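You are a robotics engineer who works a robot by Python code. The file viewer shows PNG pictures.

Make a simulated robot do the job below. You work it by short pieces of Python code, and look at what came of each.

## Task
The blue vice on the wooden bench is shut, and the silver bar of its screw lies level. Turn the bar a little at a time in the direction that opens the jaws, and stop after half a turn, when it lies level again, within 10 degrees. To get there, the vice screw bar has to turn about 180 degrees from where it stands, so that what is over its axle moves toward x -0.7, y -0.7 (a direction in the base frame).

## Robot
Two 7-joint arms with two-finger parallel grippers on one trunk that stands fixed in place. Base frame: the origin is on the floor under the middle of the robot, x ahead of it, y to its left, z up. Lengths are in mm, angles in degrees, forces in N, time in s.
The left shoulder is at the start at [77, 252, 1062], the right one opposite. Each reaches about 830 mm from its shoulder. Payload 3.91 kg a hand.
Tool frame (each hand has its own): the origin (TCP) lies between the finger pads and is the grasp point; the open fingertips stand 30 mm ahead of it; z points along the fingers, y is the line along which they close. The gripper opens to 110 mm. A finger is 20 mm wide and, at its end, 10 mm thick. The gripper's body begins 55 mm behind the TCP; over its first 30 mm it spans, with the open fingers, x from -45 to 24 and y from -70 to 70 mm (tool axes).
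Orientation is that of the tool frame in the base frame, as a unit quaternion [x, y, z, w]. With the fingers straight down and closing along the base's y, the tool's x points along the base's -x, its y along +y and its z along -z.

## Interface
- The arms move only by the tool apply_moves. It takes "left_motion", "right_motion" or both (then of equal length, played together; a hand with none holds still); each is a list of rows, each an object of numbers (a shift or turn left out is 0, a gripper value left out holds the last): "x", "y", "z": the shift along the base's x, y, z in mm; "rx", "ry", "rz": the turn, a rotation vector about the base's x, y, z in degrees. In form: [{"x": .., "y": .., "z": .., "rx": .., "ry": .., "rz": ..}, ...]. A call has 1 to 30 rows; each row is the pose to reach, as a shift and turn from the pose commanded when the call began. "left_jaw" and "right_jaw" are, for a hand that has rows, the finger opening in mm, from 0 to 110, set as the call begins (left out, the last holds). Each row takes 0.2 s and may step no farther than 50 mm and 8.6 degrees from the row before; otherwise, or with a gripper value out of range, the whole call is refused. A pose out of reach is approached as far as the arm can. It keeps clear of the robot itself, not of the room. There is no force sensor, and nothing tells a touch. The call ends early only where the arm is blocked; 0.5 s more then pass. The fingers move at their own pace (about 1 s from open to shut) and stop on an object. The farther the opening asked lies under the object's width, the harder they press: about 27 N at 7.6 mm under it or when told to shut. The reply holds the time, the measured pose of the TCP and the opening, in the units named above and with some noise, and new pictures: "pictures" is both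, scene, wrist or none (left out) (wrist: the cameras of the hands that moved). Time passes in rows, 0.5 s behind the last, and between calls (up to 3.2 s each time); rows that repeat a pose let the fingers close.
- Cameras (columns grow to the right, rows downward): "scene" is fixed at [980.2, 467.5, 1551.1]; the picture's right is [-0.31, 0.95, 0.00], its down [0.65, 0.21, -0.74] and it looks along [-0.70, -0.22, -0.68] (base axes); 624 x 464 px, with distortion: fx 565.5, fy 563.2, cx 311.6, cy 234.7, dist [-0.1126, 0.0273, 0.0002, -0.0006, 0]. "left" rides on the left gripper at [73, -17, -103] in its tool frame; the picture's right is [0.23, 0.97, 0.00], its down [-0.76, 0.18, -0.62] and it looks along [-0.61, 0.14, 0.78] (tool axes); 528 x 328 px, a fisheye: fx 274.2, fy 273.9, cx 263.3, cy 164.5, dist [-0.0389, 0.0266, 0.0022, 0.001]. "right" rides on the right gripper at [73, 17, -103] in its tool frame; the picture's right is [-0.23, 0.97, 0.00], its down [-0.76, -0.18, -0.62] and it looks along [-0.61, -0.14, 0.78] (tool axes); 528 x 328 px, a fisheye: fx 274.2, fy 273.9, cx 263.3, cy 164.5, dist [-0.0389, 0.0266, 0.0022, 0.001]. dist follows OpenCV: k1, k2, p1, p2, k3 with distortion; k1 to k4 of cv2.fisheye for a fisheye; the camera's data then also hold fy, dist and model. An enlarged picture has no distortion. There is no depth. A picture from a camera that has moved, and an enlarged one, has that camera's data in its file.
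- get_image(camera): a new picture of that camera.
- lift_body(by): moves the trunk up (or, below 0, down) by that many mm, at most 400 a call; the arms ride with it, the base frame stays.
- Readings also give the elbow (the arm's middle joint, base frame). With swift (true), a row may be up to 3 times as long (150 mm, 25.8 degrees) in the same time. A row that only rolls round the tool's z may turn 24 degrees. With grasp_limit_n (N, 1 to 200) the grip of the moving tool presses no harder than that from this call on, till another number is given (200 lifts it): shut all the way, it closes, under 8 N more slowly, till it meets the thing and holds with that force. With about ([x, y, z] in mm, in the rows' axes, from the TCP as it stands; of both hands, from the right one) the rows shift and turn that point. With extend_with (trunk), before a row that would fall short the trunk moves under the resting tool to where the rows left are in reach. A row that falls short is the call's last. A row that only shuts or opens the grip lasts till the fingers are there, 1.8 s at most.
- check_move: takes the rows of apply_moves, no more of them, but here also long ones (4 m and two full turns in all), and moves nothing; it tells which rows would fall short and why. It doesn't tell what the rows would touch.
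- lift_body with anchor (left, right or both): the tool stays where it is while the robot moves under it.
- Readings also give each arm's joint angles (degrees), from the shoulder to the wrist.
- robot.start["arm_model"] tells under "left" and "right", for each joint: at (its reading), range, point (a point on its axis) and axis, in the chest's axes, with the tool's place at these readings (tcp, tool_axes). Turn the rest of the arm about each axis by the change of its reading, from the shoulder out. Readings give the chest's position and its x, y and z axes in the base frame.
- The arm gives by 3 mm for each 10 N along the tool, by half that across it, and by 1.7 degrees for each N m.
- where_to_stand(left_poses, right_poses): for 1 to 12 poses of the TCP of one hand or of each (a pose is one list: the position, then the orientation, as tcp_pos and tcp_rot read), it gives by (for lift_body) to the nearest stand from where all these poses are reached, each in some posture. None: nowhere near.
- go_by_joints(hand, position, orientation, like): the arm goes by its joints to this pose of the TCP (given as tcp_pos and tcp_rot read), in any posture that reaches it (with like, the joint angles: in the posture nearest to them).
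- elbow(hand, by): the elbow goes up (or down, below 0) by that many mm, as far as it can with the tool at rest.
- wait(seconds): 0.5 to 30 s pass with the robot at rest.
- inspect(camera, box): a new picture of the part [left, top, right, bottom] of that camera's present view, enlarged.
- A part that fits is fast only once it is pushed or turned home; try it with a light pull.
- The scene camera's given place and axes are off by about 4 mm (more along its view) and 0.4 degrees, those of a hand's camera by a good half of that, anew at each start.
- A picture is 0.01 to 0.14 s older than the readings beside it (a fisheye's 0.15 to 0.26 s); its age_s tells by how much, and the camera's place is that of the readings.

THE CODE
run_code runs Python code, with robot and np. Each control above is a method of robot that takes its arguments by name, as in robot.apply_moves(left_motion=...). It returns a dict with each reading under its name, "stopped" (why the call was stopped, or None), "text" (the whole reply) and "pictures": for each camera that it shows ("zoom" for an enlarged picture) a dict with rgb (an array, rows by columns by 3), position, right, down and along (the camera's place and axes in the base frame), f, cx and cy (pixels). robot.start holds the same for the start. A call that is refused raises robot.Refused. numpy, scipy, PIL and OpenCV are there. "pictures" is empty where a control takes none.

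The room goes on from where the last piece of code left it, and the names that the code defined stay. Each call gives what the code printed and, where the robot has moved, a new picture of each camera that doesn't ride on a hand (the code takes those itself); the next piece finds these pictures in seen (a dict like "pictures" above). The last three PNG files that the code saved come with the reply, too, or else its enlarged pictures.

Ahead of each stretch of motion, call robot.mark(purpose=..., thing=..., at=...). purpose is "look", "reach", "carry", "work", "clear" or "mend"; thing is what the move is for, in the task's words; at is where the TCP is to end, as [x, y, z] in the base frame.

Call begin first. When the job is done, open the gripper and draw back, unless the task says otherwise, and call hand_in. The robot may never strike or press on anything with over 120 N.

Request:
begin()

```text
The code runs in /workdir/runs/start0.
clock: 0.0
left_tcp_pos: [320.6, 420.4, 1100.6]
left_tcp_rot: [-0.001, 1.0, 0.0, 0.0]
left_opening: 109.8
left_joint angles: [53.1, 116.8, 7.0, 119.6, 126.9, -100.8, 29.8]
left_elbow: [51.8, 547.0, 1215.8]
right_tcp_pos: [432.6, 1.1, 1160.6]
right_tcp_rot: [0.0, 1.0, -0.001, 0.0]
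right_opening: 110.2
right_joint angles: [147.2, 8.0, -70.4, 82.2, 113.6, -114.4, 83.8]
right_elbow: [375.7, -271.3, 1210.5]
trunk travel left (down, up): [-325.0, 189.0]
chest position: [60.7, -0.0, 1072.3]
chest axes: [[0.8457, 0.0003, -0.5337], [-0.0004, 1.0, 0.0], [0.5337, 0.0002, 0.8457]]
at 0 s; pictures: scene
```

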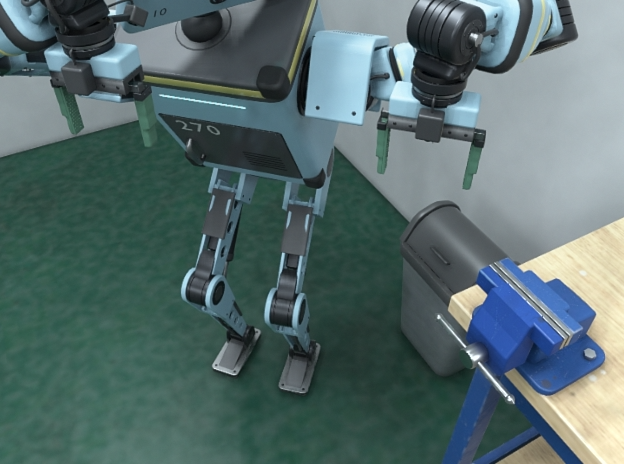

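```python
from PIL import Image
print(robot.start.keys())
print(robot.start['arm_model'])
s=robot.get_image(camera='scene')
for k,v in s['pictures']['scene'].items():
    if k!='rgb': print(k,v)
z=robot.inspect(camera='scene',box=[410,240,624,420])
for k,v in z['pictures']['zoom'].items():
    if k!='rgb': print(k,v)
Z0=z['pictures']['zoom']
Image.fromarray(Z0['rgb']).save('z0.png')
l=robot.get_image(camera='left'); L0=l['pictures']['left']
Image.fromarray(L0['rgb']).save('l0.png')
r=robot.get_image(camera='right'); R0=r['pictures']['right']
Image.fromarray(R0['rgb']).save('r0.png')
for k,v in L0.items():
    if k!='rgb': print(k,v)
```

```text
dict_keys(['stopped', 'text', 'clock', 'left_tcp_pos', 'left_tcp_rot', 'left_opening', 'left_joint angles', 'left_elbow', 'right_tcp_pos', 'right_tcp_rot', 'right_opening', 'right_joint angles', 'right_elbow', 'trunk travel left (down, up)', 'chest position', 'chest axes', 'pictures', 'arm_model'])
{'left': {'at': [53.08, 116.77, 6.96, 119.55, 126.92, -100.79, 29.82], 'range': [[-66.0, 170.0], [-23.0, 147.0], [-147.0, 147.0], [2.0, 144.0], [-164.0, 164.0], [-115.0, 115.0], [-172.0, 172.0]], 'point': [[20.0, 182.0, 0.0], [20.0, 252.0, 0.0], [-16.0, 341.1, 27.0], [-84.6, 547.5, 115.8], [-25.4, 522.0, 195.9], [104.4, 420.1, 324.0], [133.7, 420.1, 277.5]], 'axis': [[0.0, -1.0, 0.0], [0.6006, 0.0, 0.7995], [0.3601, -0.8928, -0.2706], [0.7814, 0.4471, -0.4354], [-0.621, 0.4879, -0.6135], [-0.4199, -0.868, -0.2652], [-0.5339, -0.0001, 0.8456]], 'slides': [False, False, False, False, False, False, False], 'tcp': [205.8, 420.1, 163.4], 'tool_axes': [[-0.8456, -0.0008, -0.5339], [-0.0007, 1.0, -0.0004], [0.5339, 0.0001, -0.8456]]}, 'right': {'at': [147.21, 7.95, -70.39, 82.21, 113.64, -114.37, 83.77], 'range': [[-66.0, 170.0], [-23.0, 147.0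], [-147.0, 147.0], [2.0, 144.0], [-164.0, 164.0], [-115.0, 115.0], [-172.0, 172.0]], 'point': [[20.0, -182.0, 0.0], [20.0, -252.0, 0.0], [73.6, -265.8, 83.1], [192.2, -270.1, 285.8], [195.5, -188.9, 348.8], [166.9, 0.2, 432.7], [196.3, 0.2, 386.2]], 'axis': [[0.0, -1.0, 0.0], [0.8406, 0.0, -0.5416], [0.5364, -0.1383, 0.8325], [-0.817, -0.3324, 0.4712], [-0.1369, 0.9056, 0.4015], [0.8408, -0.1082, 0.5305], [0.5336, 0.0001, -0.8457]], 'slides': [False, False, False, False, False, False, False], 'tcp': [268.3, 0.2, 272.0], 'tool_axes': [[-0.8457, -0.0004, -0.5336], [-0.0004, 1.0, -0.0002], [0.5336, 0.0001, -0.8457]]}}
position [ 980.2  467.5 1551.1]
right [-0.3057  0.9521  0.    ]
down [ 0.6455  0.2073 -0.7351]
along [-0.6999 -0.2248 -0.6779]
f 565.5
cx 311.6
cy 234.7
fy 563.2
dist [-0.1126  0.0273  0.0002 -0.0006  0.    ]
model radial
age_s 0.05
position [ 980.2  467.5 1551.1]
right [-0.3057  0.9521  0.    ]
down [ 0.6455  0.2073 -0.7351]
along [-0.6999 -0.2248 -0.6779]
f 1366.4
cx -201.9
cy -12.9
age_s 0.05
position [ 249.1  404.1 1205.9]
right [-2.286e-01  9.735e-01 -4.000e-04]
down [0.761  0.179  0.6235]
along [ 0.6071  0.1423 -0.7818]
f 274.2
cx 263.3
cy 164.5
fy 273.9
dist [-0.0389  0.0266  0.0022  0.001 ]
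model fisheye
age_s 0.238
at 0 s; pictures: z0.png, l0.png, r0.png
```

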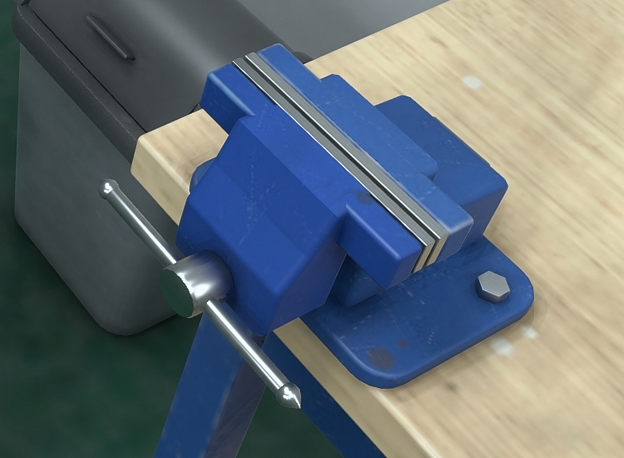

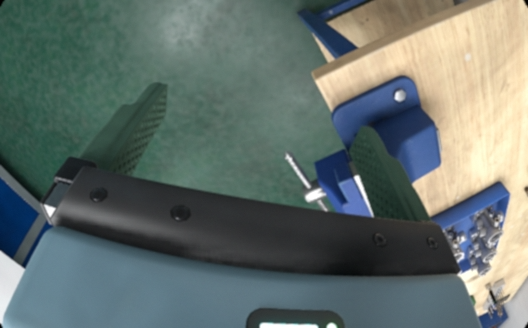

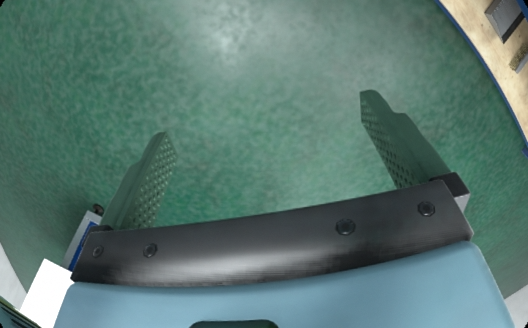

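```python
z=robot.inspect(camera='left',box=[270,130,390,230]); ZL=z['pictures']['zoom']
Image.fromarray(ZL['rgb']).save('zl.png')
print({k:v for k,v in ZL.items() if k!='rgb'}, ZL['rgb'].shape)
z=robot.inspect(camera='scene',box=[425,300,535,415]); ZS=z['pictures']['zoom']
Image.fromarray(ZS['rgb']).save('zs.png')
print({k:v for k,v in ZS.items() if k!='rgb'}, ZS['rgb'].shape)
```

```text
{'position': array([ 249.1,  404.1, 1205.9]), 'right': array([-2.286e-01,  9.735e-01, -4.000e-04]), 'down': array([0.761 , 0.179 , 0.6235]), 'along': array([ 0.6071,  0.1423, -0.7818]), 'f': 1078.2, 'cx': -26.5, 'cy': 194.6, 'age_s': 0.238} (528, 528, 3)
{'position': array([ 980.2,  467.5, 1551.1]), 'right': array([-0.3057,  0.9521,  0.    ]), 'down': array([ 0.6455,  0.2073, -0.7351]), 'along': array([-0.6999, -0.2248, -0.6779]), 'f': 2153.1, 'cx': -343.5, 'cy': -251.4, 'age_s': 0.05} (458, 624, 3)
at 0 s; pictures: zl.png, zs.png
```

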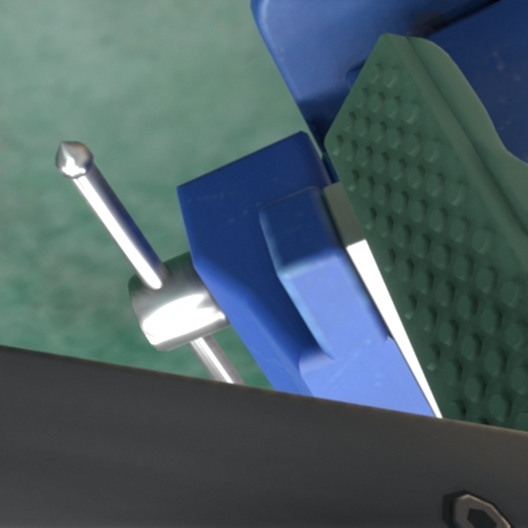

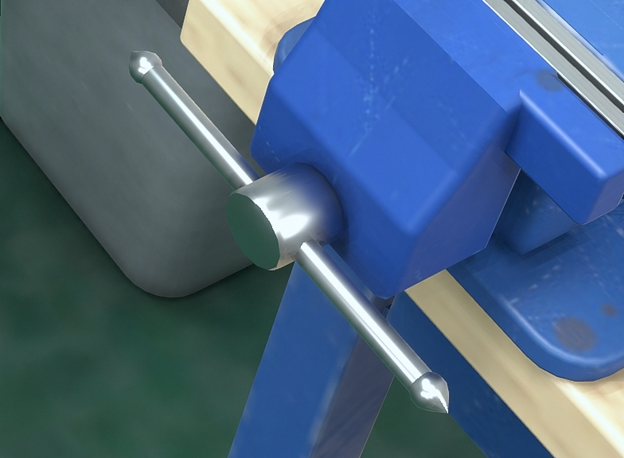

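```python
import cv2
from scipy.spatial.transform import Rotation as Rot
np.set_printoptions(precision=2,suppress=True)
def ray(P,u,v):
    if 'model' in P and P.get('dist') is not None:
        K=np.array([[P['f'],0,P['cx']],[0,P['fy'],P['cy']],[0,0,1.]])
        pt=np.array([[[u,v]]],float)
        if P['model']=='fisheye': x,y=cv2.fisheye.undistortPoints(pt,K,np.array(P['dist'],float))[0,0]
        else: x,y=cv2.undistortPoints(pt,K,np.array(P['dist'],float))[0,0]
    else:
        x=(u-P['cx'])/P['f']; y=(v-P['cy'])/P['f']
    d=np.array(P['right'])*x+np.array(P['down'])*y+np.array(P['along'])
    return np.array(P['position'],float), d/np.linalg.norm(d)
def tri(*rs):
    A=np.zeros((3,3));b=np.zeros(3)
    for o,d in rs:
        M=np.eye(3)-np.outer(d,d);A+=M;b+=M@o
    p=np.linalg.solve(A,b)
    return p,[np.linalg.norm(np.cross(p-o,d)) for o,d in rs]
def atz(r,z):
    o,d=r; return o+d*(z-o[2])/d[2]
def proj(P,p):
    q=np.array(p,float)-P['position']; c=np.array([q@P['right'],q@P['down'],q@P['along']])
    if 'model' in P:
        K=np.array([[P['f'],0,P['cx']],[0,P['fy'],P['cy']],[0,0,1.]])
        if P['model']=='fisheye': return cv2.fisheye.projectPoints(c.reshape(1,1,3),np.zeros(3),np.zeros(3),K,np.array(P['dist'],float))[0].ravel()
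        return cv2.projectPoints(c.reshape(1,1,3),np.zeros(3),np.zeros(3),K,np.array(P['dist'],float))[0].ravel()
    return np.array([P['cx']+P['f']*c[0]/c[2],P['cy']+P['f']*c[1]/c[2]])
A,e=tri(ray(ZS,145,67),ray(ZL,74,159));print(A,e)
H,e=tri(ray(ZS,277,215),ray(ZL,180,311));print(H,e)
zb=(A[2]+H[2])/2
A2=atz(ray(ZS,145,67),zb);B2=atz(ray(ZS,430,391),zb);H2=atz(ray(ZS,277,215),zb)
print(A2,H2,B2,np.linalg.norm(A2-H2),np.linalg.norm(B2-H2),np.degrees(np.arctan2(*(B2-A2)[1::-1])))
print('face',atz(ray(ZS,252,229),zb))
# bench corner
print(tri(ray(Z0,137,137),ray(L0,313,72)))
```

```text
[444.79 484.15 925.79] [np.float64(0.7497034032502203), np.float64(0.7497034032504144)]
[498.72 538.16 929.54] [np.float64(0.5199414663350256), np.float64(0.5199414663350255)]
[446.17 484.83 927.66] [497.49 537.87 927.66] [551.39 591.94 927.66] 73.80103410832628 76.3467593882116 45.51009124122876
face [505.97 530.28 927.66]
(array([346.68, 495.71, 868.39]), [np.float64(2.532677377937906), np.float64(2.5326773779378113)])
at 0 s; pictures: none, as the robot has not moved
```

```python
H=np.array([498.3,538.2,928.]); ang=np.radians(45.3)
u=np.array([np.cos(ang),np.sin(ang),0]); n=np.array([np.sin(ang),-np.cos(ang),0]); ez=np.array([0,0,1.])
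def vf(p): q=np.array(p)-H; return np.array([q@u,q@n,q[2]])
def onplane(r,nv,off):
    o,d=r; t=((H+nv*off-o)@nv)/(d@nv); return o+t*d
for name,a,b in [('plate top',(238,60),(352,244)),('jaw front top',(208,73),(279,272)),('jaw front low',(201,105),(261,208))]:
    p,e=tri(ray(Z0,*a),ray(ZL,*b)); print(name,vf(p),e)
for off in (-15,-18,-21):
    print(off,[vf(onplane(ray(ZS,*a),n,off)) for a in [(385,297),(415,236),(273,84),(252,150)]], vf(onplane(ray(ZL,178,187),n,off)), vf(onplane(ray(ZL,197,255),n,off)))
for a in [(420,245),(432,240),(443,236),(472,220),(347,205),(362,188)]:
    print(a,[vf(atz(ray(Z0,*a),H[2]+h)) for h in (55,62)])
z=robot.inspect(camera='scene',box=[485,375,535,415]); ZB=z['pictures']['zoom']; Image.fromarray(ZB['rgb']).save('zb.png')
print({k:v for k,v in ZB.items() if k!='rgb'})
z=robot.inspect(camera='scene',box=[450,250,610,400]); ZV=z['pictures']['zoom']; Image.fromarray(ZV['rgb']).save('zv.png')
z=robot.inspect(camera='left',box=[275,140,335,215]); ZL2=z['pictures']['zoom']; Image.fromarray(ZL2['rgb']).save('zl2.png')
```

```text
plate top [-70.64 -69.65  76.77] [np.float64(1.2854800715887733), np.float64(1.285480071588977)]
jaw front top [-71.05 -49.96  75.76] [np.float64(0.5050633324778296), np.float64(0.5050633324777808)]
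jaw front low [-70.33 -50.75  49.87] [np.float64(0.7131410430392281), np.float64(0.7131410430392925)]
-15 [array([ 39.38, -15.  ,  -6.35]), array([ 41.05, -15.  ,  31.25]), array([-30.03, -15.  ,  30.5 ]), array([-30.29, -15.  ,  -7.48])] [-18.37 -15.   -39.8 ] [-14.84 -15.    -4.96]
-18 [array([ 37.54, -18.  , -10.99]), array([ 39.23, -18.  ,  26.89]), array([-32.37, -18.  ,  26.13]), array([-32.64, -18.  , -12.13])] [-29.53 -18.   -25.74] [-26.16 -18.     7.55]
-21 [array([ 35.7 , -21.  , -15.62]), array([ 37.4 , -21.  ,  22.53]), array([-34.72, -21.  ,  21.77]), array([-34.99, -21.  , -16.77])] [-40.69 -21.   -11.69] [-37.47 -21.    20.07]
(420, 245) [array([ 60.24, -83.55,  55.  ]), array([ 63.05, -77.69,  62.  ])]
(432, 240) [array([ 60.77, -91.36,  55.  ]), array([ 63.58, -85.4 ,  62.  ])]
(443, 236) [array([ 61.54, -98.28,  55.  ]), array([ 64.34, -92.24,  62.  ])]
(472, 220) [array([  61.06, -119.45,   55.  ]), array([  63.86, -113.14,   62.  ])]
(347, 205) [array([ 23.85, -69.12,  55.  ]), array([ 27.11, -63.44,  62.  ])]
(362, 188) [array([ 19.02, -84.34,  55.  ]), array([ 22.35, -78.47,  62.  ])]
{'position': array([ 980.2,  467.5, 1551.1]), 'right': array([-0.31,  0.95,  0.  ]), 'down': array([ 0.65,  0.21, -0.74]), 'along': array([-0.7 , -0.22, -0.68]), 'f': 6031.3, 'cx': -1857.1, 'cy': -1529.8, 'age_s': 0.05}
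at 0 s; pictures: zb.png, zv.png, zl2.png
```

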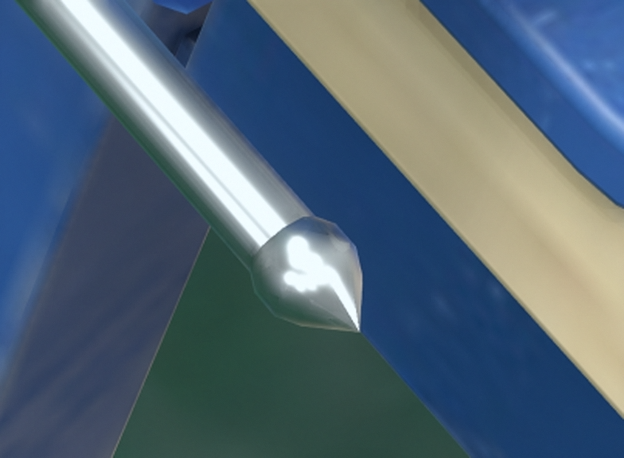

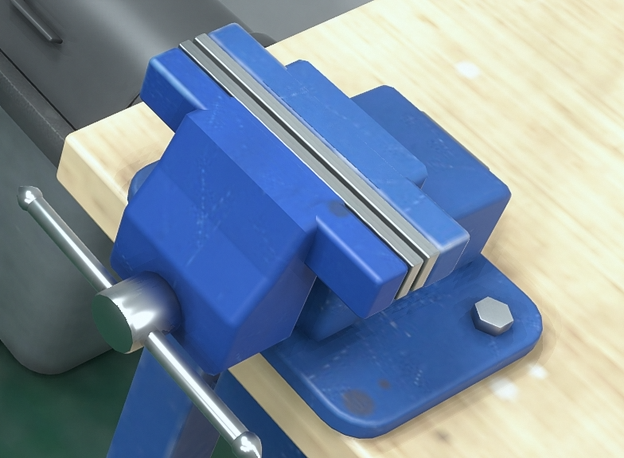

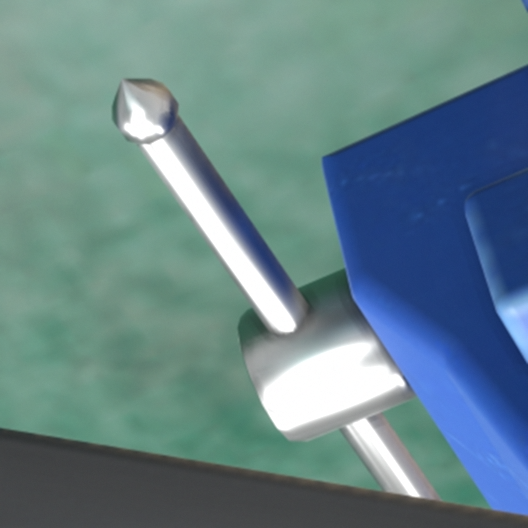

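```python
st=robot.start
def cur():
    r=robot.get_image(camera='scene'); return r
def Rn(th): return Rot.from_rotvec(n*np.radians(th))
def bdir(th): return Rn(th).apply(u)
def fork_pose(th,d,r=58,ahead=12,sgn=1):
    b=bdir(th); d=d/np.linalg.norm(d)
    y=sgn*np.cross(d,b); y/=np.linalg.norm(y); x=np.cross(y,d)
    R=Rot.from_matrix(np.c_[x,y,d])
    return H+b*r-d*ahead,R
P0=np.array(st['left_tcp_pos']);Q0=Rot.from_quat(st['left_tcp_rot'])
def rows(poses,P,Q):
    out=[]
    for p,R in poses:
        rv=np.degrees((R*Q.inv()).as_rotvec()); s=p-P
        out.append(dict(x=float(s[0]),y=float(s[1]),z=float(s[2]),rx=float(rv[0]),ry=float(rv[1]),rz=float(rv[2])))
    return out
for a in (0,20,35,45):
  for sgn in (1,-1):
    d=-n*np.cos(np.radians(a))-ez*np.sin(np.radians(a))
    ps=[fork_pose(t,d,sgn=sgn) for t in range(0,181,20)]
    pre=(ps[0][0]-d*50,ps[0][1])
    print('---',a,sgn,'x0',ps[0][1].apply([1,0,0]),'turn',np.degrees((ps[0][1]*Q0.inv()).magnitude()))
    try:
        print(robot.check_move(left_motion=rows([pre]+ps,P0,Q0))['text'])
    except Exception as e: print('ref',e)
    try:
        print(robot.where_to_stand(left_poses=[list(map(float,np.r_[p,R.as_quat()])) for p,R in ps])['text'])
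    except Exception as e: print('ref',e)
```

```text
--- 0 1 x0 [0.7  0.71 0.  ] turn 148.47449008588995
left hand would fall short: row 1, 2, 3, 4, 5, 6, 7, 8, 9, 10, 11 (row 1: joint 2, 6 at its end (1 is at the shoulder); short by 181.0 mm and 80.0 degrees; another posture of the arm reaches the last pose; with extend_with the robot looks for a place from which the rows are in reach)
by: -200.0
--- 0 -1 x0 [-0.7  -0.71  0.  ] turn 98.48743716897326
left hand would fall short: row 1, 2, 3, 4, 5, 6, 7, 8, 9, 10, 11 (row 1: joint 2, 6 at its end (1 is at the shoulder); short by 99.0 mm and 30.0 degrees; another posture of the arm reaches the last pose; with extend_with the robot looks for a place from which the rows are in reach)
by: -200.0
--- 20 1 x0 [0.7  0.71 0.  ] turn 143.31459200799893
left hand would fall short: row 1, 2, 3, 4, 5, 6, 7, 8, 9, 10, 11 (row 1: joint 2, 6 at its end (1 is at the shoulder); short by 137.0 mm and 61.0 degrees; another posture of the arm reaches the last pose; with extend_with the robot looks for a place from which the rows are in reach)
by: -200.0
--- 20 -1 x0 [-0.7  -0.71  0.  ] turn 81.72363714060975
left hand would fall short: row 1, 2, 3, 4, 5, 6, 7, 8, 9, 10, 11 (row 1: joint 2, 6 at its end (1 is at the shoulder); short by 55.0 mm and 14.0 degrees; another posture of the arm reaches the last pose; with extend_with the robot looks for a place from which the rows are in reach)
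by: -200.0
--- 35 1 x0 [0.7  0.71 0.  ] turn 140.15243270797973
left hand would fall short: row 1 (row 1: joint 2, 6 at its end (1 is at the shoulder); short by 74.0 mm and 33.0 degrees; another posture of the arm reaches the last pose; with extend_with the robot looks for a place from which the rows are in reach)
by: -100.0
--- 35 -1 x0 [-0.7  -0.71  0.  ] turn 70.04217972531585
left hand would fall short: row 1, 8, 9 (row 1: joint 2, 6 at its end (1 is at the shoulder); short by 20.0 mm and 4.0 degrees; another posture of the arm reaches the last pose; with extend_with the robot looks for a place from which the rows are in reach)
by: -100.0
--- 45 1 x0 [0.7  0.71 0.  ] turn 138.4212045779921
every row is in reach
by: 0.0
--- 45 -1 x0 [-0.7  -0.71 -0.  ] turn 62.925379813655454
left hand would fall short: row 8, 9 (row 8: joint 2, 7 at its end (1 is at the shoulder); short by 9.0 mm and 11.0 degrees; another posture of the arm reaches the last pose; with extend_with the robot looks for a place from which the rows are in reach)
by: 0.0
at 0 s; pictures: scene
```

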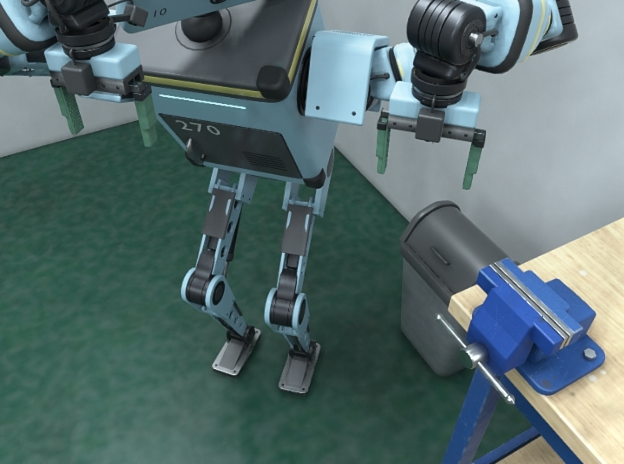

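```python
am=st['arm_model']['left']
q0=np.array(am['at']);rng=np.array(am['range']);pts=np.array(am['point']);axs=np.array(am['axis'])
Cp=np.array(st['chest position']);Ca=np.array(st['chest axes']).T
def fk(q):
    R=np.eye(3);t=np.zeros(3);el=None
    for i in range(7):
        Ri=Rot.from_rotvec(axs[i]/np.linalg.norm(axs[i])*np.radians(q[i]-q0[i])).as_matrix()
        ti=pts[i]-Ri@pts[i]; t=R@ti+t; R=R@Ri
    return Cp+Ca@(R@np.array(am['tcp'])+t), Rot.from_matrix(Ca@R@np.array(am['tool_axes']).T)
print(fk(q0)[0],fk(q0)[1].as_quat())
from scipy.optimize import least_squares
def ik(p,R,qi):
    def f(q):
        pp,RR=fk(q); m=np.minimum(q-rng[:,0],rng[:,1]-q)
        return np.r_[pp-p,(RR*R.inv()).as_rotvec()*300,0.01*(q-qi),0.03*np.maximum(0,20-m)]
    s=least_squares(f,np.clip(qi,rng[:,0]+.1,rng[:,1]-.1),bounds=(rng[:,0],rng[:,1])); return s.x,np.linalg.norm(s.fun[:6])
# vice model (u,n,z)
def vice_dist(q):
    def box(lo,hi): return np.linalg.norm(np.maximum(0,np.maximum(np.array(lo)-q,q-np.array(hi))),axis=1)
    d1=box([-37,-75,-25],[37,-20,24])
    sl=((q[:,1]+20)*0.87+(q[:,2]-24)*0.49)
    d2=np.maximum(box([-37,-75,24],[37,-20,77]),sl)
    d3=box([-71,-105,49],[71,-50,78]); d4=box([-150,-500,-100],[400,-72,-45])
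    d5=np.hypot(np.maximum(0,np.hypot(q[:,0],q[:,2])-16),np.maximum(0,q[:,1]-13))
    return np.min([d1,d2,d3,d4,d5],axis=0)
def grid(lo,hi,k=6): return np.array(np.meshgrid(*[np.linspace(a,b,k) for a,b in zip(lo,hi)])).reshape(3,-1).T
def clear(p,R,op):
    f=np.vstack([grid([-10,op/2,-55],[10,op/2+10,30],9),grid([-10,-op/2-10,-55],[10,-op/2,30],9)])
    b=np.vstack([grid([-45,-70,-130],[24,70,-55]),grid([24,-45,-130],[95,15,-85])])
    F=np.c_[u,n,ez]
    return [round(float(vice_dist((p+R.apply(g)-H)@F).min()),1) for g in (f,b)]
def dvec(a,psi):
    a,psi=np.radians([a,psi]); return (-n*np.cos(psi)+u*np.sin(psi))*np.cos(a)-ez*np.sin(a)
for a,psi in [(45,0),(45,10),(40,15),(35,25),(30,30),(45,20)]:
  for sgn in (1,-1):
    d=dvec(a,psi); ps=[fork_pose(t,d,55,16,sgn) for t in range(0,181,20)]
    pre=(ps[0][0]-d*45,ps[0][1]); q=q0.copy()
    for s in np.linspace(.2,1,5):
        q,e=ik(P0+(pre[0]-P0)*s,Rot.from_rotvec((pre[1]*Q0.inv()).as_rotvec()*s)*Q0,q)
    Qs=[q];E=[e]
    for p,R in ps: q,e=ik(p,R,q);Qs.append(q);E.append(e)
    Qs=np.array(Qs)
    print(a,psi,sgn,'err',round(max(E),1),'min',Qs.min(0).round(),'max',Qs.max(0).round(),'clr',np.min([clear(p,R,9) for p,R in ps],0),clear(*ps[0],32),clear(*ps[-1],32))
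    print('    ',robot.check_move(left_motion=rows([pre]+ps,P0,Q0))['text'][:130])
```

```text
[ 321.78  420.19 1100.65] [-0.  1.  0.  0.]
45 0 1 err 0.0 min [ -38.  138.   25.   41.   95. -111. -141.] max [ -15.  147.   42.   87.  108. -103.   67.] clr [ 2.4 52.6] [8.0, 52.6] [8.0, 52.6]
     every row is in reach
45 0 -1 err 193.1 min [ -61.  142.   14.   13.   -7. -115.   39.] max [ -16.  147.  147.   73.  116. -102.  172.] clr [ 2.4 55.1] [8.0, 55.1] [8.0, 55.1]
     left hand would fall short: row 8, 9 (row 8: joint 2, 7 at its end (1 is at the shoulder); short by 8.0 mm and 11.0 degrees; anoth
45 10 1 err 0.0 min [ -32.  136.   26.   57.   92. -105. -133.] max [ -13.  145.   37.   93.  101. -102.   71.] clr [ 3.3 46. ] [8.5, 46.0] [6.4, 52.7]
     every row is in reach
45 10 -1 err 199.1 min [ -65.  138.   12.   19.   -8. -115.   47.] max [-11. 147. 147.  80. 114. -96. 172.] clr [ 3.3 51.1] [8.5, 51.1] [6.4, 51.9]
     left hand would fall short: row 8, 9 (row 8: joint 2, 7 at its end (1 is at the shoulder); short by 7.0 mm and 10.0 degrees; anoth
40 15 1 err 0.0 min [ -32.  137.   26.   62.   87. -106. -130.] max [ -14.  145.   36.   96.   97. -102.   72.] clr [ 3.7 41.8] [8.9, 41.8] [5.4, 57.7]
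     every row is in reach
40 15 -1 err 202.0 min [ -66.  139.   14.   27.  -11. -115.   50.] max [-11. 147. 147.  84. 107. -97. 172.] clr [ 3.7 48. ] [8.9, 48.0] [5.4, 58.0]
     left hand would fall short: row 8, 9 (row 8: joint 2, 7 at its end (1 is at the shoulder); short by 6.0 mm and 8.0 degrees; anothe
35 25 1 err 0.0 min [ -29.  136.   26.   74.   78. -105. -124.] max [ -13.  142.   36.  102.   89. -101.   76.] clr [ 3.5 33.7] [9.1, 33.7] [3.8, 61.2]
     every row is in reach
35 25 -1 err 211.3 min [ -66.  126.   27.   33.  -11. -115.   56.] max [ -14.  147.  143.   93.   87. -101.  172.] clr [ 3.5 39.9] [9.1, 39.9] [3.8, 60.1]
     left hand would fall short: row 8, 9, 10 (row 8: joint 6, 7 at its end (1 is at the shoulder); short by 4.0 mm and 5.0 degrees; an
30 30 1 err 0.0 min [ -29.  136.   25.   80.   73. -106. -122.] max [ -13.  142.   35.  105.   84. -101.   77.] clr [ 2.9 28.9] [9.4, 28.9] [2.9, 65.7]
     every row is in reach
30 30 -1 err 217.1 min [ -66.  120.   27.   37.   -9. -115.   58.] max [ -14.  147.  136.   99.   81. -101.  172.] clr [ 2.9 34.9] [9.4, 34.9] [2.9, 63.7]
     left hand would fall short: row 9, 10 (row 9: joint 6, 7 at its end (1 is at the shoulder); short by 21.0 mm and 30.0 degrees; ano
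45 20 1 err 0.0 min [ -28.  134.   27.   69.   85. -103. -127.] max [-10. 140.  38. 100.  95. -99.  74.] clr [ 3.8 39.8] [7.8, 39.8] [4.9, 49.4]
     every row is in reach
45 20 -1 err 206.2 min [ -66.  135.    6.   29.   -8. -115.   54.] max [ -6. 147. 147.  88. 118. -89. 172.] clr [ 3.8 44.9] [7.8, 44.9] [4.9, 49.6]
     left hand would fall short: row 8, 9 (row 8: joint 2, 7 at its end (1 is at the shoulder); short by 7.0 mm and 8.0 degrees; anothe
at 0 s; pictures: scene
```

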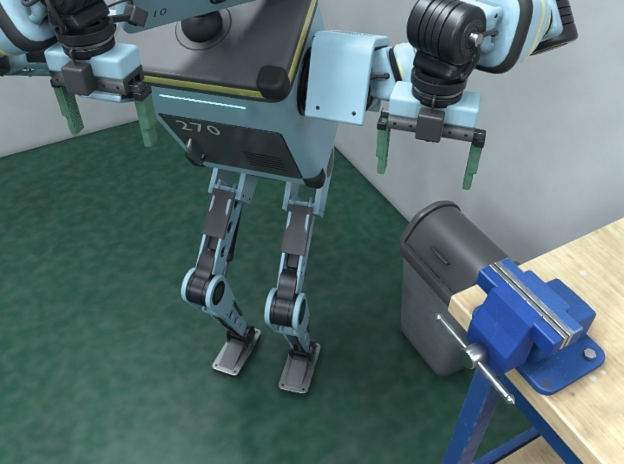

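```python
def prof(N,ramp=3):
    w=np.minimum(1,np.minimum(np.arange(1,N+1),np.arange(N,0,-1))/(ramp+.5)); return np.cumsum(w)/w.sum()
d=dvec(38,16); RG=57; AH=17
ps=[fork_pose(t,d,RG,AH,1) for t in range(0,181,10)]
print([clear(p,R,9)[0] for p,R in ps])
pre=(ps[0][0]-d*42,ps[0][1])
rv=(pre[1]*Q0.inv()).as_rotvec(); print(np.degrees(np.linalg.norm(rv)),pre[0],vf(pre[0]))
ctrl=pre[0]-d*55-u*40
path=[((1-s)**2*P0+2*s*(1-s)*ctrl+s*s*pre[0],Rot.from_rotvec(rv*s)*Q0) for s in prof(21)]
print([clear(p,R,40) for p,R in path])
print(max(np.linalg.norm(a[0]-b[0]) for a,b in zip(path,path[1:])),max(np.degrees((a[1]*b[1].inv()).magnitude()) for a,b in zip(path,path[1:])))
print(robot.check_move(left_motion=rows(path+ps[::3],P0,Q0))['text'])
```

```text
[13.0, 10.4, 6.3, 2.3, 6.4, 10.1, 13.2, 15.2, 16.1, 16.3, 15.9, 14.9, 13.3, 11.5, 8.3, 5.8, 5.4, 6.1, 7.9]
144.9068778462395 [561.15 538.17 964.32] [44.18 44.69 36.32]
[[119.9, 153.4], [106.2, 141.6], [88.0, 129.2], [71.6, 116.5], [56.9, 105.1], [48.1, 96.1], [46.9, 90.6], [50.8, 101.3], [54.0, 111.1], [50.4, 116.4], [41.2, 115.4], [36.6, 115.2], [34.7, 114.9], [34.5, 114.5], [33.4, 113.9], [27.7, 110.4], [25.3, 104.6], [26.8, 97.4], [30.6, 90.0], [27.8, 85.0], [26.3, 82.6]]
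25.290456356497852 7.863163914137045
every row is in reach
at 0 s; pictures: scene
```

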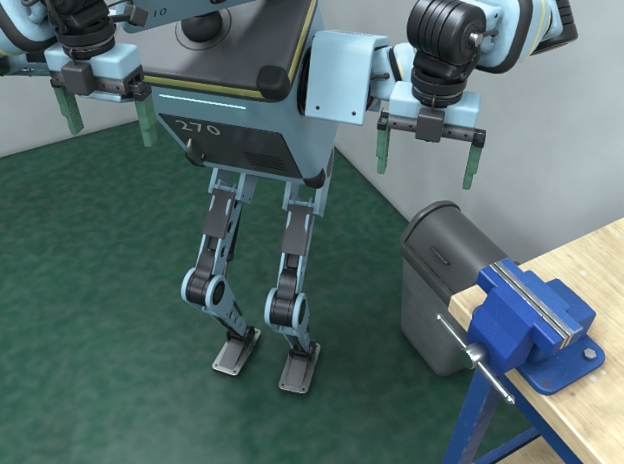

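```python
def barclr(p,R,op):
    f=np.vstack([grid([-10,op/2,-55],[10,op/2+10,30],9),grid([-10,-op/2-10,-55],[10,-op/2,30],9)])
    q=(p+R.apply(f)-H)@np.c_[u,n,ez]
    return np.sqrt(np.maximum(0,abs(q[:,0])-85)**2+q[:,1]**2+q[:,2]**2).min()-7
bc=[round(barclr(p,R,32),1) for p,R in path]; print(bc)
assert min(bc)>15
robot.mark(purpose='reach',thing='silver bar of the vice screw',at=[float(v) for v in ps[0][0]])
r=robot.apply_moves(left_motion=rows(path,P0,Q0),left_jaw=32,pictures='wrist')
print(r['text']); CP,CQ=path[-1]
L1=robot.get_image(camera='left')['pictures']['left']
Image.fromarray(L1['rgb']).resize((1056,656),Image.LANCZOS).save('l1.png')
print(CP,CQ.as_quat())
for nm,p in dict(H=H,A=H-75*u,B=H+75*u).items(): print(nm,proj(L1,p))
```

```text
[np.float64(167.3), np.float64(153.2), np.float64(133.7), np.float64(113.5), np.float64(96.8), np.float64(83.9), np.float64(75.2), np.float64(68.7), np.float64(63.1), np.float64(58.1), np.float64(53.7), np.float64(50.5), np.float64(48.0), np.float64(45.4), np.float64(42.7), np.float64(39.9), np.float64(35.3), np.float64(30.9), np.float64(27.1), np.float64(24.8), np.float64(23.6)]
clock: 4.6
left_tcp_pos: [562.5, 539.4, 966.1]
left_tcp_rot: [0.848, 0.3, -0.076, -0.431]
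left_opening: 31.6
left_joint angles: [-30.4, 145.7, 33.0, 61.7, 91.5, -103.3, -130.4]
left_elbow: [340.0, 427.3, 1170.9]
right_tcp_pos: [432.6, 1.0, 1160.7]
right_tcp_rot: [0.0, 1.0, -0.001, 0.0]
right_opening: 110.2
right_joint angles: [147.0, 8.0, -70.5, 82.4, 113.6, -114.2, 83.8]
right_elbow: [373.5, -270.3, 1212.7]
left joints allow a turn about the tool's z of: [40.0, -300.0]
trunk travel left (down, up): [-325.0, 189.0]
chest position: [58.9, -0.0, 1073.8]
chest axes: [[0.8466, 0.0, -0.5322], [0.0, 1.0, 0.0], [0.5322, 0.0, 0.8466]]
[561.15 538.17 964.32] [ 0.85  0.3  -0.07 -0.43]
H [246.84 175.6 ]
A [231.42 248.74]
B [269.65  73.61]
at 5 s; pictures: scene, l1.png
```

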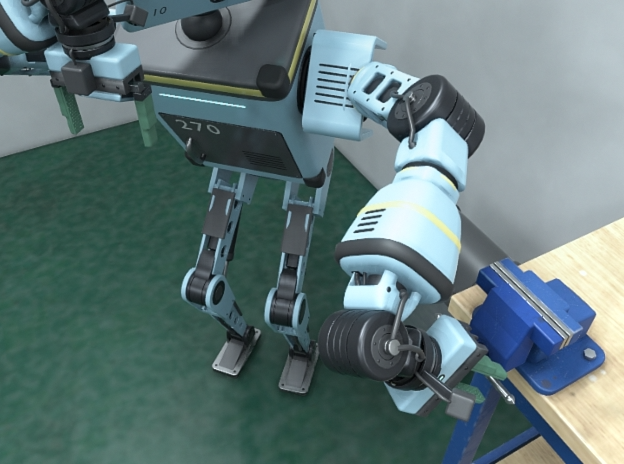

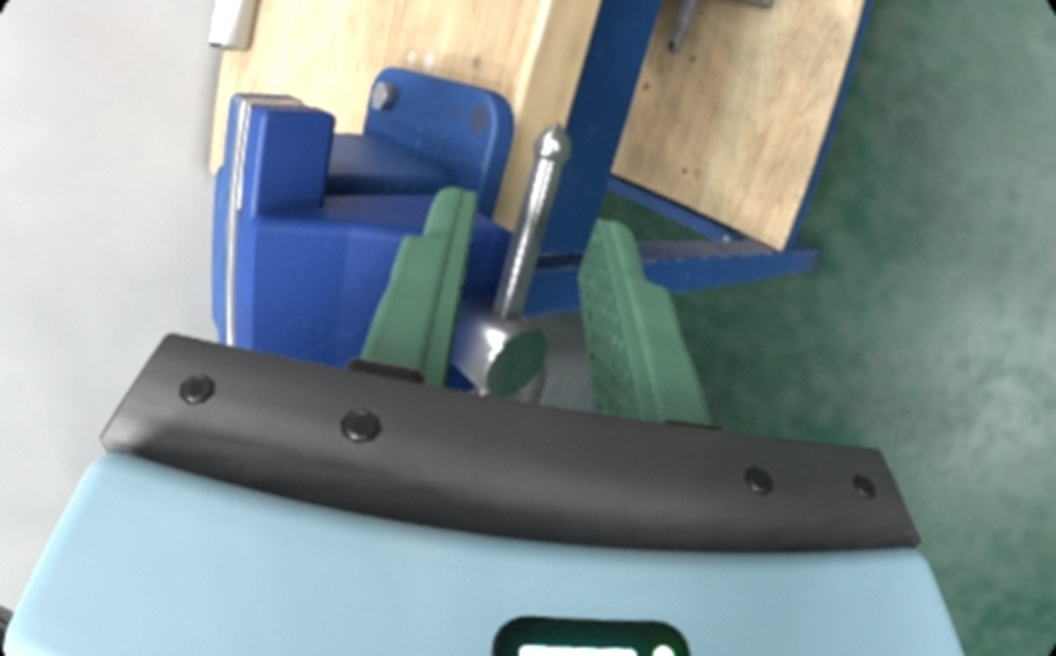

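```python
from PIL import ImageDraw
z=robot.inspect(camera='left',box=[190,50,330,210]); ZL3=z['pictures']['zoom']
im=Image.fromarray(ZL3['rgb']).resize((1056,1056),Image.LANCZOS); dr=ImageDraw.Draw(im)
print(ZL3['rgb'].shape,{k:v for k,v in ZL3.items() if k!='rgb'})
def fv(a): return H+u*a[0]+n*a[1]+ez*a[2]
for a in [(0,0,0),(75,0,0),(15,0,0),(0,12,0),(37,-20,24),(37,-20,-15)]:
    x,y=proj(ZL3,fv(a))*2; dr.ellipse([x-3,y-3,x+3,y+3],fill='red'); print(a,x/2,y/2)
Pm=np.array(z.get('left_tcp_pos',r['left_tcp_pos']));Qm=Rot.from_quat(z.get('left_tcp_rot',r['left_tcp_rot']))
print(Pm)
for sx in (-10,10):
  for sy in (-16,16):
    x,y=proj(ZL3,Pm+Qm.apply([sx,sy,30]))*2; dr.ellipse([x-3,y-3,x+3,y+3],fill='yellow')
im.save('zl3.png')
z=robot.inspect(camera='scene',box=[440,330,540,430]); ZS2=z['pictures']['zoom']
im=Image.fromarray(ZS2['rgb']).resize((1248,916),Image.LANCZOS); dr=ImageDraw.Draw(im)
for sx in (-10,10):
  for sy in (-16,16,-26,26):
    x,y=proj(ZS2,Pm+Qm.apply([sx,sy,30]))*2; dr.ellipse([x-3,y-3,x+3,y+3],fill='yellow')
im.save('zs2.png'); print(ZS2['rgb'].shape)
```

```text
(528, 528, 3) {'position': array([ 653.5,  517.4, 1051.8]), 'right': array([ 0.61, -0.31, -0.73]), 'down': array([-0.3 , -0.94,  0.15]), 'along': array([-0.73,  0.12, -0.67]), 'f': 834.4, 'cx': 275.4, 'cy': 384.0, 'age_s': 0.253}
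(0, 0, 0) 225.2140587754104 417.8820714213024
(75, 0, 0) 295.5610965980046 95.19089084108464
(15, 0, 0) 237.41965234921702 361.8933969593203
(0, 12, 0) 257.4379005176713 442.7731843802588
(37, -20, 24) 114.57438669973206 244.7855276661253
(37, -20, -15) 249.9827459129589 238.9811271291908
[562.5 539.4 966.1]
(458, 624, 3)
at 5 s; pictures: zl3.png, zs2.png
```

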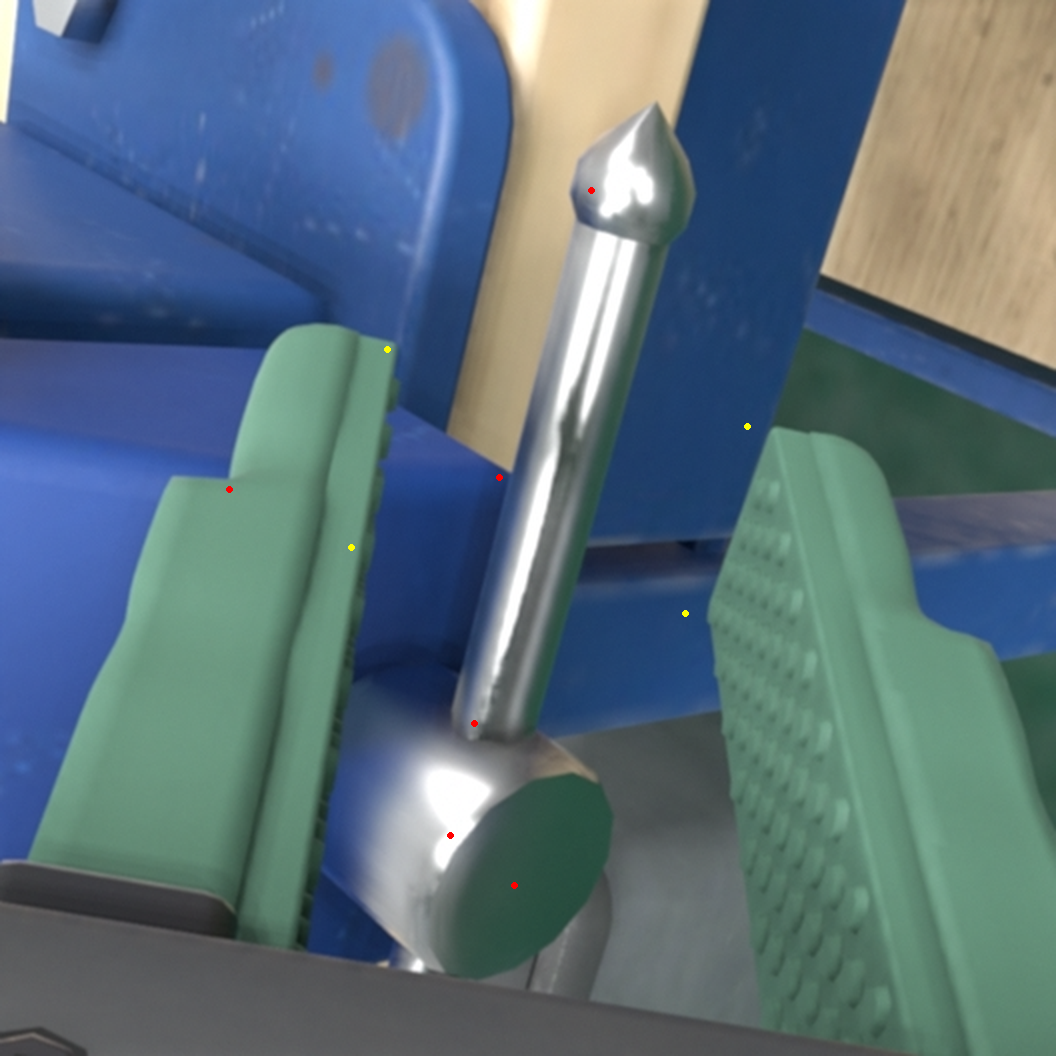

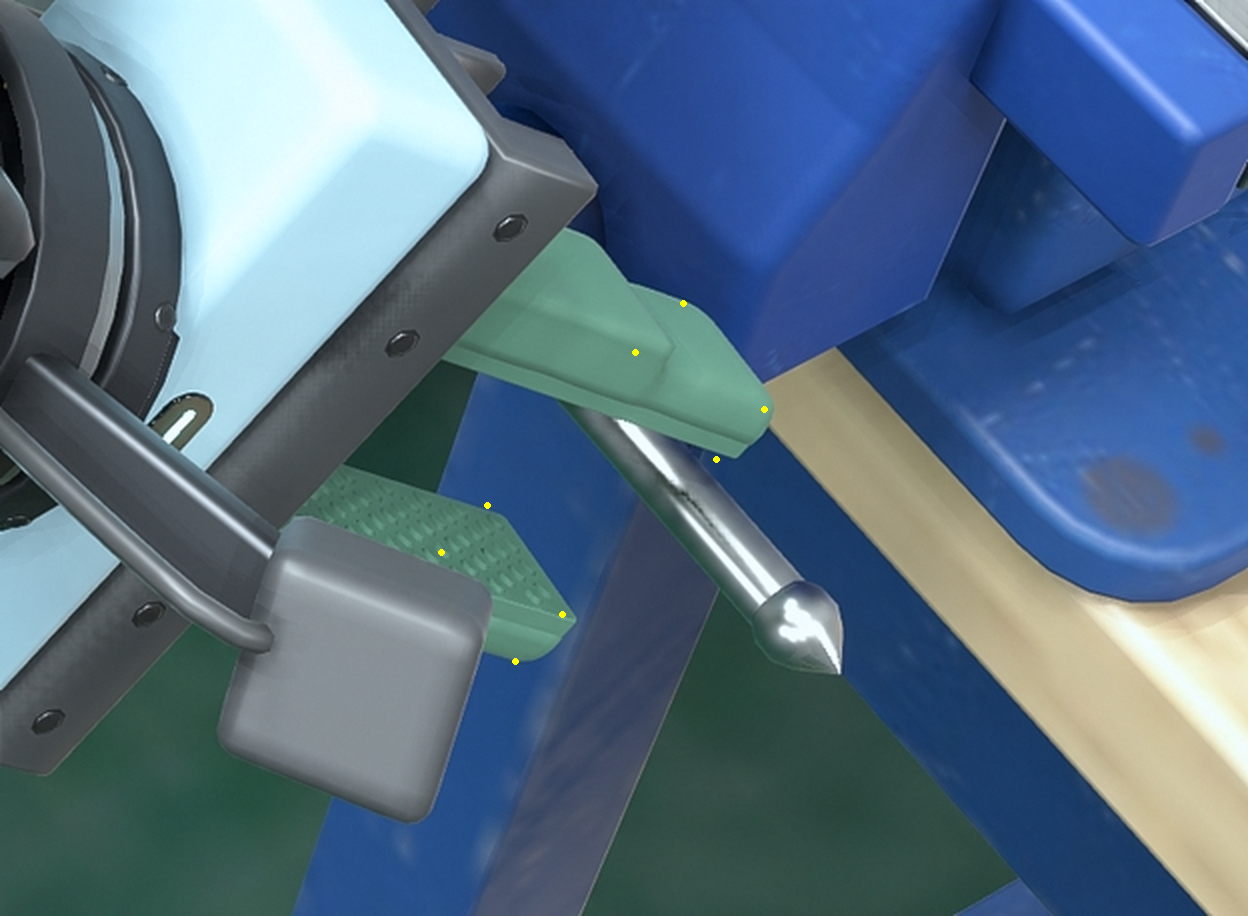

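```python
def adj(P,x):
    Q=dict(P); M=np.c_[P['right'],P['down'],P['along']]
    M2=M@Rot.from_rotvec(np.radians(x[3:6])).as_matrix()
    Q['position']=np.array(P['position'])+M@x[:3]; Q['right'],Q['down'],Q['along']=M2.T; return Q
def model(x):
    Hh=x[12:15]; a=np.radians(x[15]); uu=np.array([np.cos(a),np.sin(a),0]); nn=np.array([np.sin(a),-np.cos(a),0])
    b=uu*np.cos(np.radians(x[16]))+ez*np.sin(np.radians(x[16])); return Hh,uu,nn,b
def res(x,verbose=False):
    cs,ch=x[:6],x[6:12]; Hh,uu,nn,b=model(x); Lk,Lt,face,gap,tipz,sh=x[17:23]
    out=[]
    def ob(P,c,p,uv,sig):
        Q=adj(P,c); dist=(p-Q['position'])@Q['along']; e=(proj(Q,p)-uv)*dist/P['f']; out.extend(e/sig)
        if verbose: print(e)
    def online(P,c,uv,sig):
        o,dd=ray(adj(P,c),*uv); m=np.cross(dd,b); m/=np.linalg.norm(m); out.append((o-Hh)@m/sig)
        if verbose: print('line',(o-Hh)@m)
    ob(ZB,cs,Hh+b*(Lt+sh),(359,331),.4); ob(ZB,cs,Hh+b*(Lk+sh),(307,272),.6); ob(ZS,cs,Hh-b*(Lk-sh),(145,67),.6); ob(ZS,cs,Hh+nn*face,(252,229),.5)
    online(ZS,cs,(243,177),.5); online(ZS,cs,(311,254),.5)
    ob(ZL3,ch,Hh+b*(Lt+sh),(327.5,51.5),.5); ob(ZL3,ch,Hh+b*(Lk+sh),(316.5,94),.6); ob(ZL3,ch,Hh+nn*face,(261.5,438),.6); online(ZL3,ch,(248.5,355),.5)
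    ob(ZL2,ch,Hh-b*(Lt-sh),(124,79),1.); ob(ZL2,ch,Hh-b*(Lk-sh),(145,111),1.); online(ZL2,ch,(283,305),1.); online(ZL2,ch,(405,480),1.)
    T=lambda a:Pm+Qm.apply(a)
    ob(ZL3,ch,T([10,-gap,tipz]),(198,171.5),.5); ob(ZL3,ch,T([10,gap,tipz]),(388,214),.5); ob(ZL3,ch,T([-10,gap,tipz]),(354.5,305),.5)
    ob(ZS2,cs,T([10,-gap,tipz]),(368.5,229),.8); ob(ZS2,cs,T([10,gap,tipz]),(288,310),.8); ob(ZS2,cs,T([-10,gap,tipz]),(249,256),.8)
    out.extend(cs/np.array([2.5,2.5,4,.3,.3,.3])); out.extend(ch/np.array([1.5,1.5,2.2,.2,.2,.2])); out.extend([x[16]/1.0,(tipz-30)/1.,sh/1.])
    return np.array(out)
x0=np.r_[np.zeros(12),H,45.3,0,75,85,12,16.5,30,0]
S=least_squares(res,x0); X=S.x; print(X,S.cost); res(X,True)
print('sd',np.sqrt(np.diag(np.linalg.inv(S.jac.T@S.jac))))
```

```text
[ -1.11  -0.06  -0.6    0.09  -0.01   0.3   -1.64   0.45  -0.83  -0.18
   0.12  -0.21 498.77 536.35 927.34  44.96  -0.32  75.48  83.91  10.32
  16.95  29.69   0.31] 9.980884939042458
[0.03 0.2 ]
[0.13 0.22]
[ 0.17 -0.59]
[0.61 0.03]
line -0.15421079999625736
line -0.44298763061389185
[-0.67  0.01]
[-0.59  0.31]
[0.52 0.7 ]
line -0.663010915753718
[0.48 0.24]
[0.59 0.05]
line -0.0631992870769073
line -0.15402983944716733
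[-0.13 -0.3 ]
[-0.18 -0.46]
[-0.03 -0.16]
[-0.41 -0.7 ]
[-0.49 -0.24]
[-0.25 -0.27]
sd [2.15 2.13 3.4  0.17 0.16 0.24 0.54 0.69 1.51 0.18 0.16 0.18 0.73 0.61
 0.91 0.37 0.48 0.5  0.54 0.55 0.3  0.85 0.53]
at 5 s; pictures: none, as the robot has not moved
```

```python
H=X[12:15].copy(); ang=np.radians(45.0); u=np.array([np.cos(ang),np.sin(ang),0]); n=np.array([np.sin(ang),-np.cos(ang),0])
cs,ch=X[:6],X[6:12]
p,e=tri(ray(adj(ZS,cs),252,150),ray(adj(ZL2,ch),324,157)); print(vf(p),e)
p,e=tri(ray(adj(ZS,cs),385,297),ray(adj(ZL3,ch),257,237)); print(vf(p),e)
for off in (-18,-20,-22):
    print(off,[vf(onplane(ray(adj(ZS,cs),*a),n,off)) for a in [(385,297),(415,236),(273,84),(252,150)]])
def clear2(p,R,op):
    f=[]
    for s in (1,-1):
        g=np.vstack([grid([-10,op/2,5],[10,op/2+9,30],9),grid([-11,op/2,-55],[11,op/2+17,8],9)]); g[:,1]*=s; f.append(g)
    return round(float(vice_dist((p+R.apply(np.vstack(f))-H)@np.c_[u,n,ez]).min()),1)
for a,psi,rg,ah in [(38,16,57,17),(38,16,59,18),(34,20,59,18),(30,22,59,17),(30,25,58,17)]:
    dd=dvec(a,psi); pp=[fork_pose(t,dd,rg,ah,1) for t in range(0,181,10)]
    print(a,psi,rg,ah,[clear2(p,R,9) for p,R in pp],clear2(*pp[-1],28), robot.check_move(left_motion=rows(pp,CP,CQ))['text'][:100])
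```

```text
[-34.95 -20.35 -15.65] [np.float64(0.23781082290358094), np.float64(0.2378108229035676)]
[ 37.98 -18.41 -11.38] [np.float64(0.7494947131675125), np.float64(0.7494947131675709)]
-18 [array([ 37.52, -18.  , -10.52]), array([ 39.4 , -18.  ,  27.53]), array([-32.32, -18.  ,  26.82]), array([-32.8 , -18.  , -11.63])]
-20 [array([ 36.27, -20.  , -13.63]), array([ 38.16, -20.  ,  24.61]), array([-33.91, -20.  ,  23.89]), array([-34.39, -20.  , -14.74])]
-22 [array([ 35.03, -22.  , -16.74]), array([ 36.93, -22.  ,  21.68]), array([-35.5 , -22.  ,  20.97]), array([-35.98, -22.  , -17.86])]
38 16 57 17 [12.6, 10.3, 6.6, 2.6, 6.7, 10.4, 13.5, 15.5, 16.4, 16.6, 16.1, 15.0, 13.4, 11.5, 8.3, 6.3, 6.0, 6.6, 8.1] 7.4 every row is in reach
38 16 59 18 [14.5, 12.2, 8.4, 4.0, 8.3, 12.1, 15.3, 17.3, 18.3, 18.5, 18.0, 16.9, 15.2, 13.2, 9.9, 7.8, 7.4, 8.8, 10.5] 9.6 every row is in reach
34 20 59 18 [15.0, 12.7, 9.1, 4.3, 7.7, 11.3, 14.4, 16.8, 18.6, 18.6, 17.8, 16.3, 14.3, 12.4, 10.4, 8.4, 8.3, 9.0, 10.3] 9.0 every row is in reach
30 22 59 17 [15.5, 13.0, 9.4, 4.5, 6.6, 10.0, 12.9, 15.2, 16.8, 17.7, 17.1, 15.3, 12.9, 11.0, 10.1, 8.1, 8.0, 8.7, 9.8] 8.3 every row is in reach
30 25 58 17 [14.2, 12.4, 9.0, 4.3, 5.8, 9.2, 12.0, 14.2, 15.8, 16.7, 16.2, 14.4, 12.0, 10.1, 9.7, 7.8, 7.9, 8.3, 8.9] 7.0 every row is in reach
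at 5 s; pictures: scene
```

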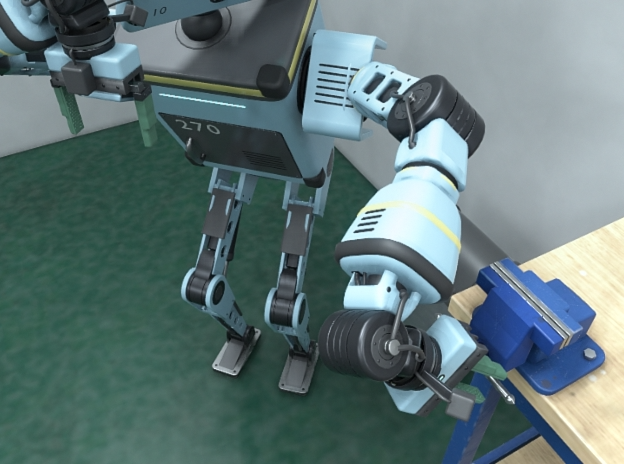

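```python
g=robot.get_image(camera='left'); print(g['text'])
CP=Pm.copy(); print(np.degrees((Qm*CQ.inv()).as_rotvec()))
d=dvec(36,18); RG=58; AH=18
G=fork_pose(0,d,RG,AH,1)
rv=(G[1]*CQ.inv()).as_rotvec()
path=[(CP+(G[0]-CP)*s,Rot.from_rotvec(rv*s)*CQ) for s in prof(5,1)]
print([round(barclr(p,R,32)+2.5,1) for p,R in path],[clear2(p,R,32) for p,R in path])
def go(path,**kw):
    global CP,CQ
    r=robot.apply_moves(left_motion=rows(path,CP,CQ),**kw); CP,CQ=path[-1]
    pm=np.array(r['left_tcp_pos']); qm=Rot.from_quat(r['left_tcp_rot'])
    print('stopped',r['stopped'],'t',r['clock'],'open',r['left_opening'],'err tool',CQ.inv().apply(pm-CP),'rot',np.degrees((CQ.inv()*qm).as_rotvec()),r['left_joint angles'])
    return r
robot.mark(purpose='reach',thing='silver bar of the vice screw',at=[float(v) for v in G[0]])
r=go(path)
r=go([G],left_jaw=4)
def look(tag):
    global LL,ZZ
    LL=robot.get_image(camera='left')['pictures']['left']
    Image.fromarray(LL['rgb']).resize((1056,656),Image.LANCZOS).save(f'l_{tag}.png')
    ZZ=robot.inspect(camera='scene',box=[410,280,560,430])['pictures']['zoom']
    Image.fromarray(ZZ['rgb']).save(f's_{tag}.png')
look('g')
```

```text
taken
[-0.3   0.31 -0.14]
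[np.float64(19.6), np.float64(13.0), np.float64(10.1), np.float64(11.1), np.float64(11.5)] [20.9, 15.1, 12.4, 12.0, 9.6]
stopped None t 6.0 open 31.6 err tool [-2.39  0.88  0.27] rot [ 0.17 -0.21  0.04] [-30.7, 142.1, 30.4, 67.1, 87.9, -99.6, -127.4]
stopped None t 7.6 open 9.8 err tool [-2.44  0.92  0.2 ] rot [-0.19 -0.03 -0.16] [-30.5, 142.0, 30.4, 67.4, 87.7, -99.5, -127.2]
at 8 s; pictures: scene, l_g.png, s_g.png
```

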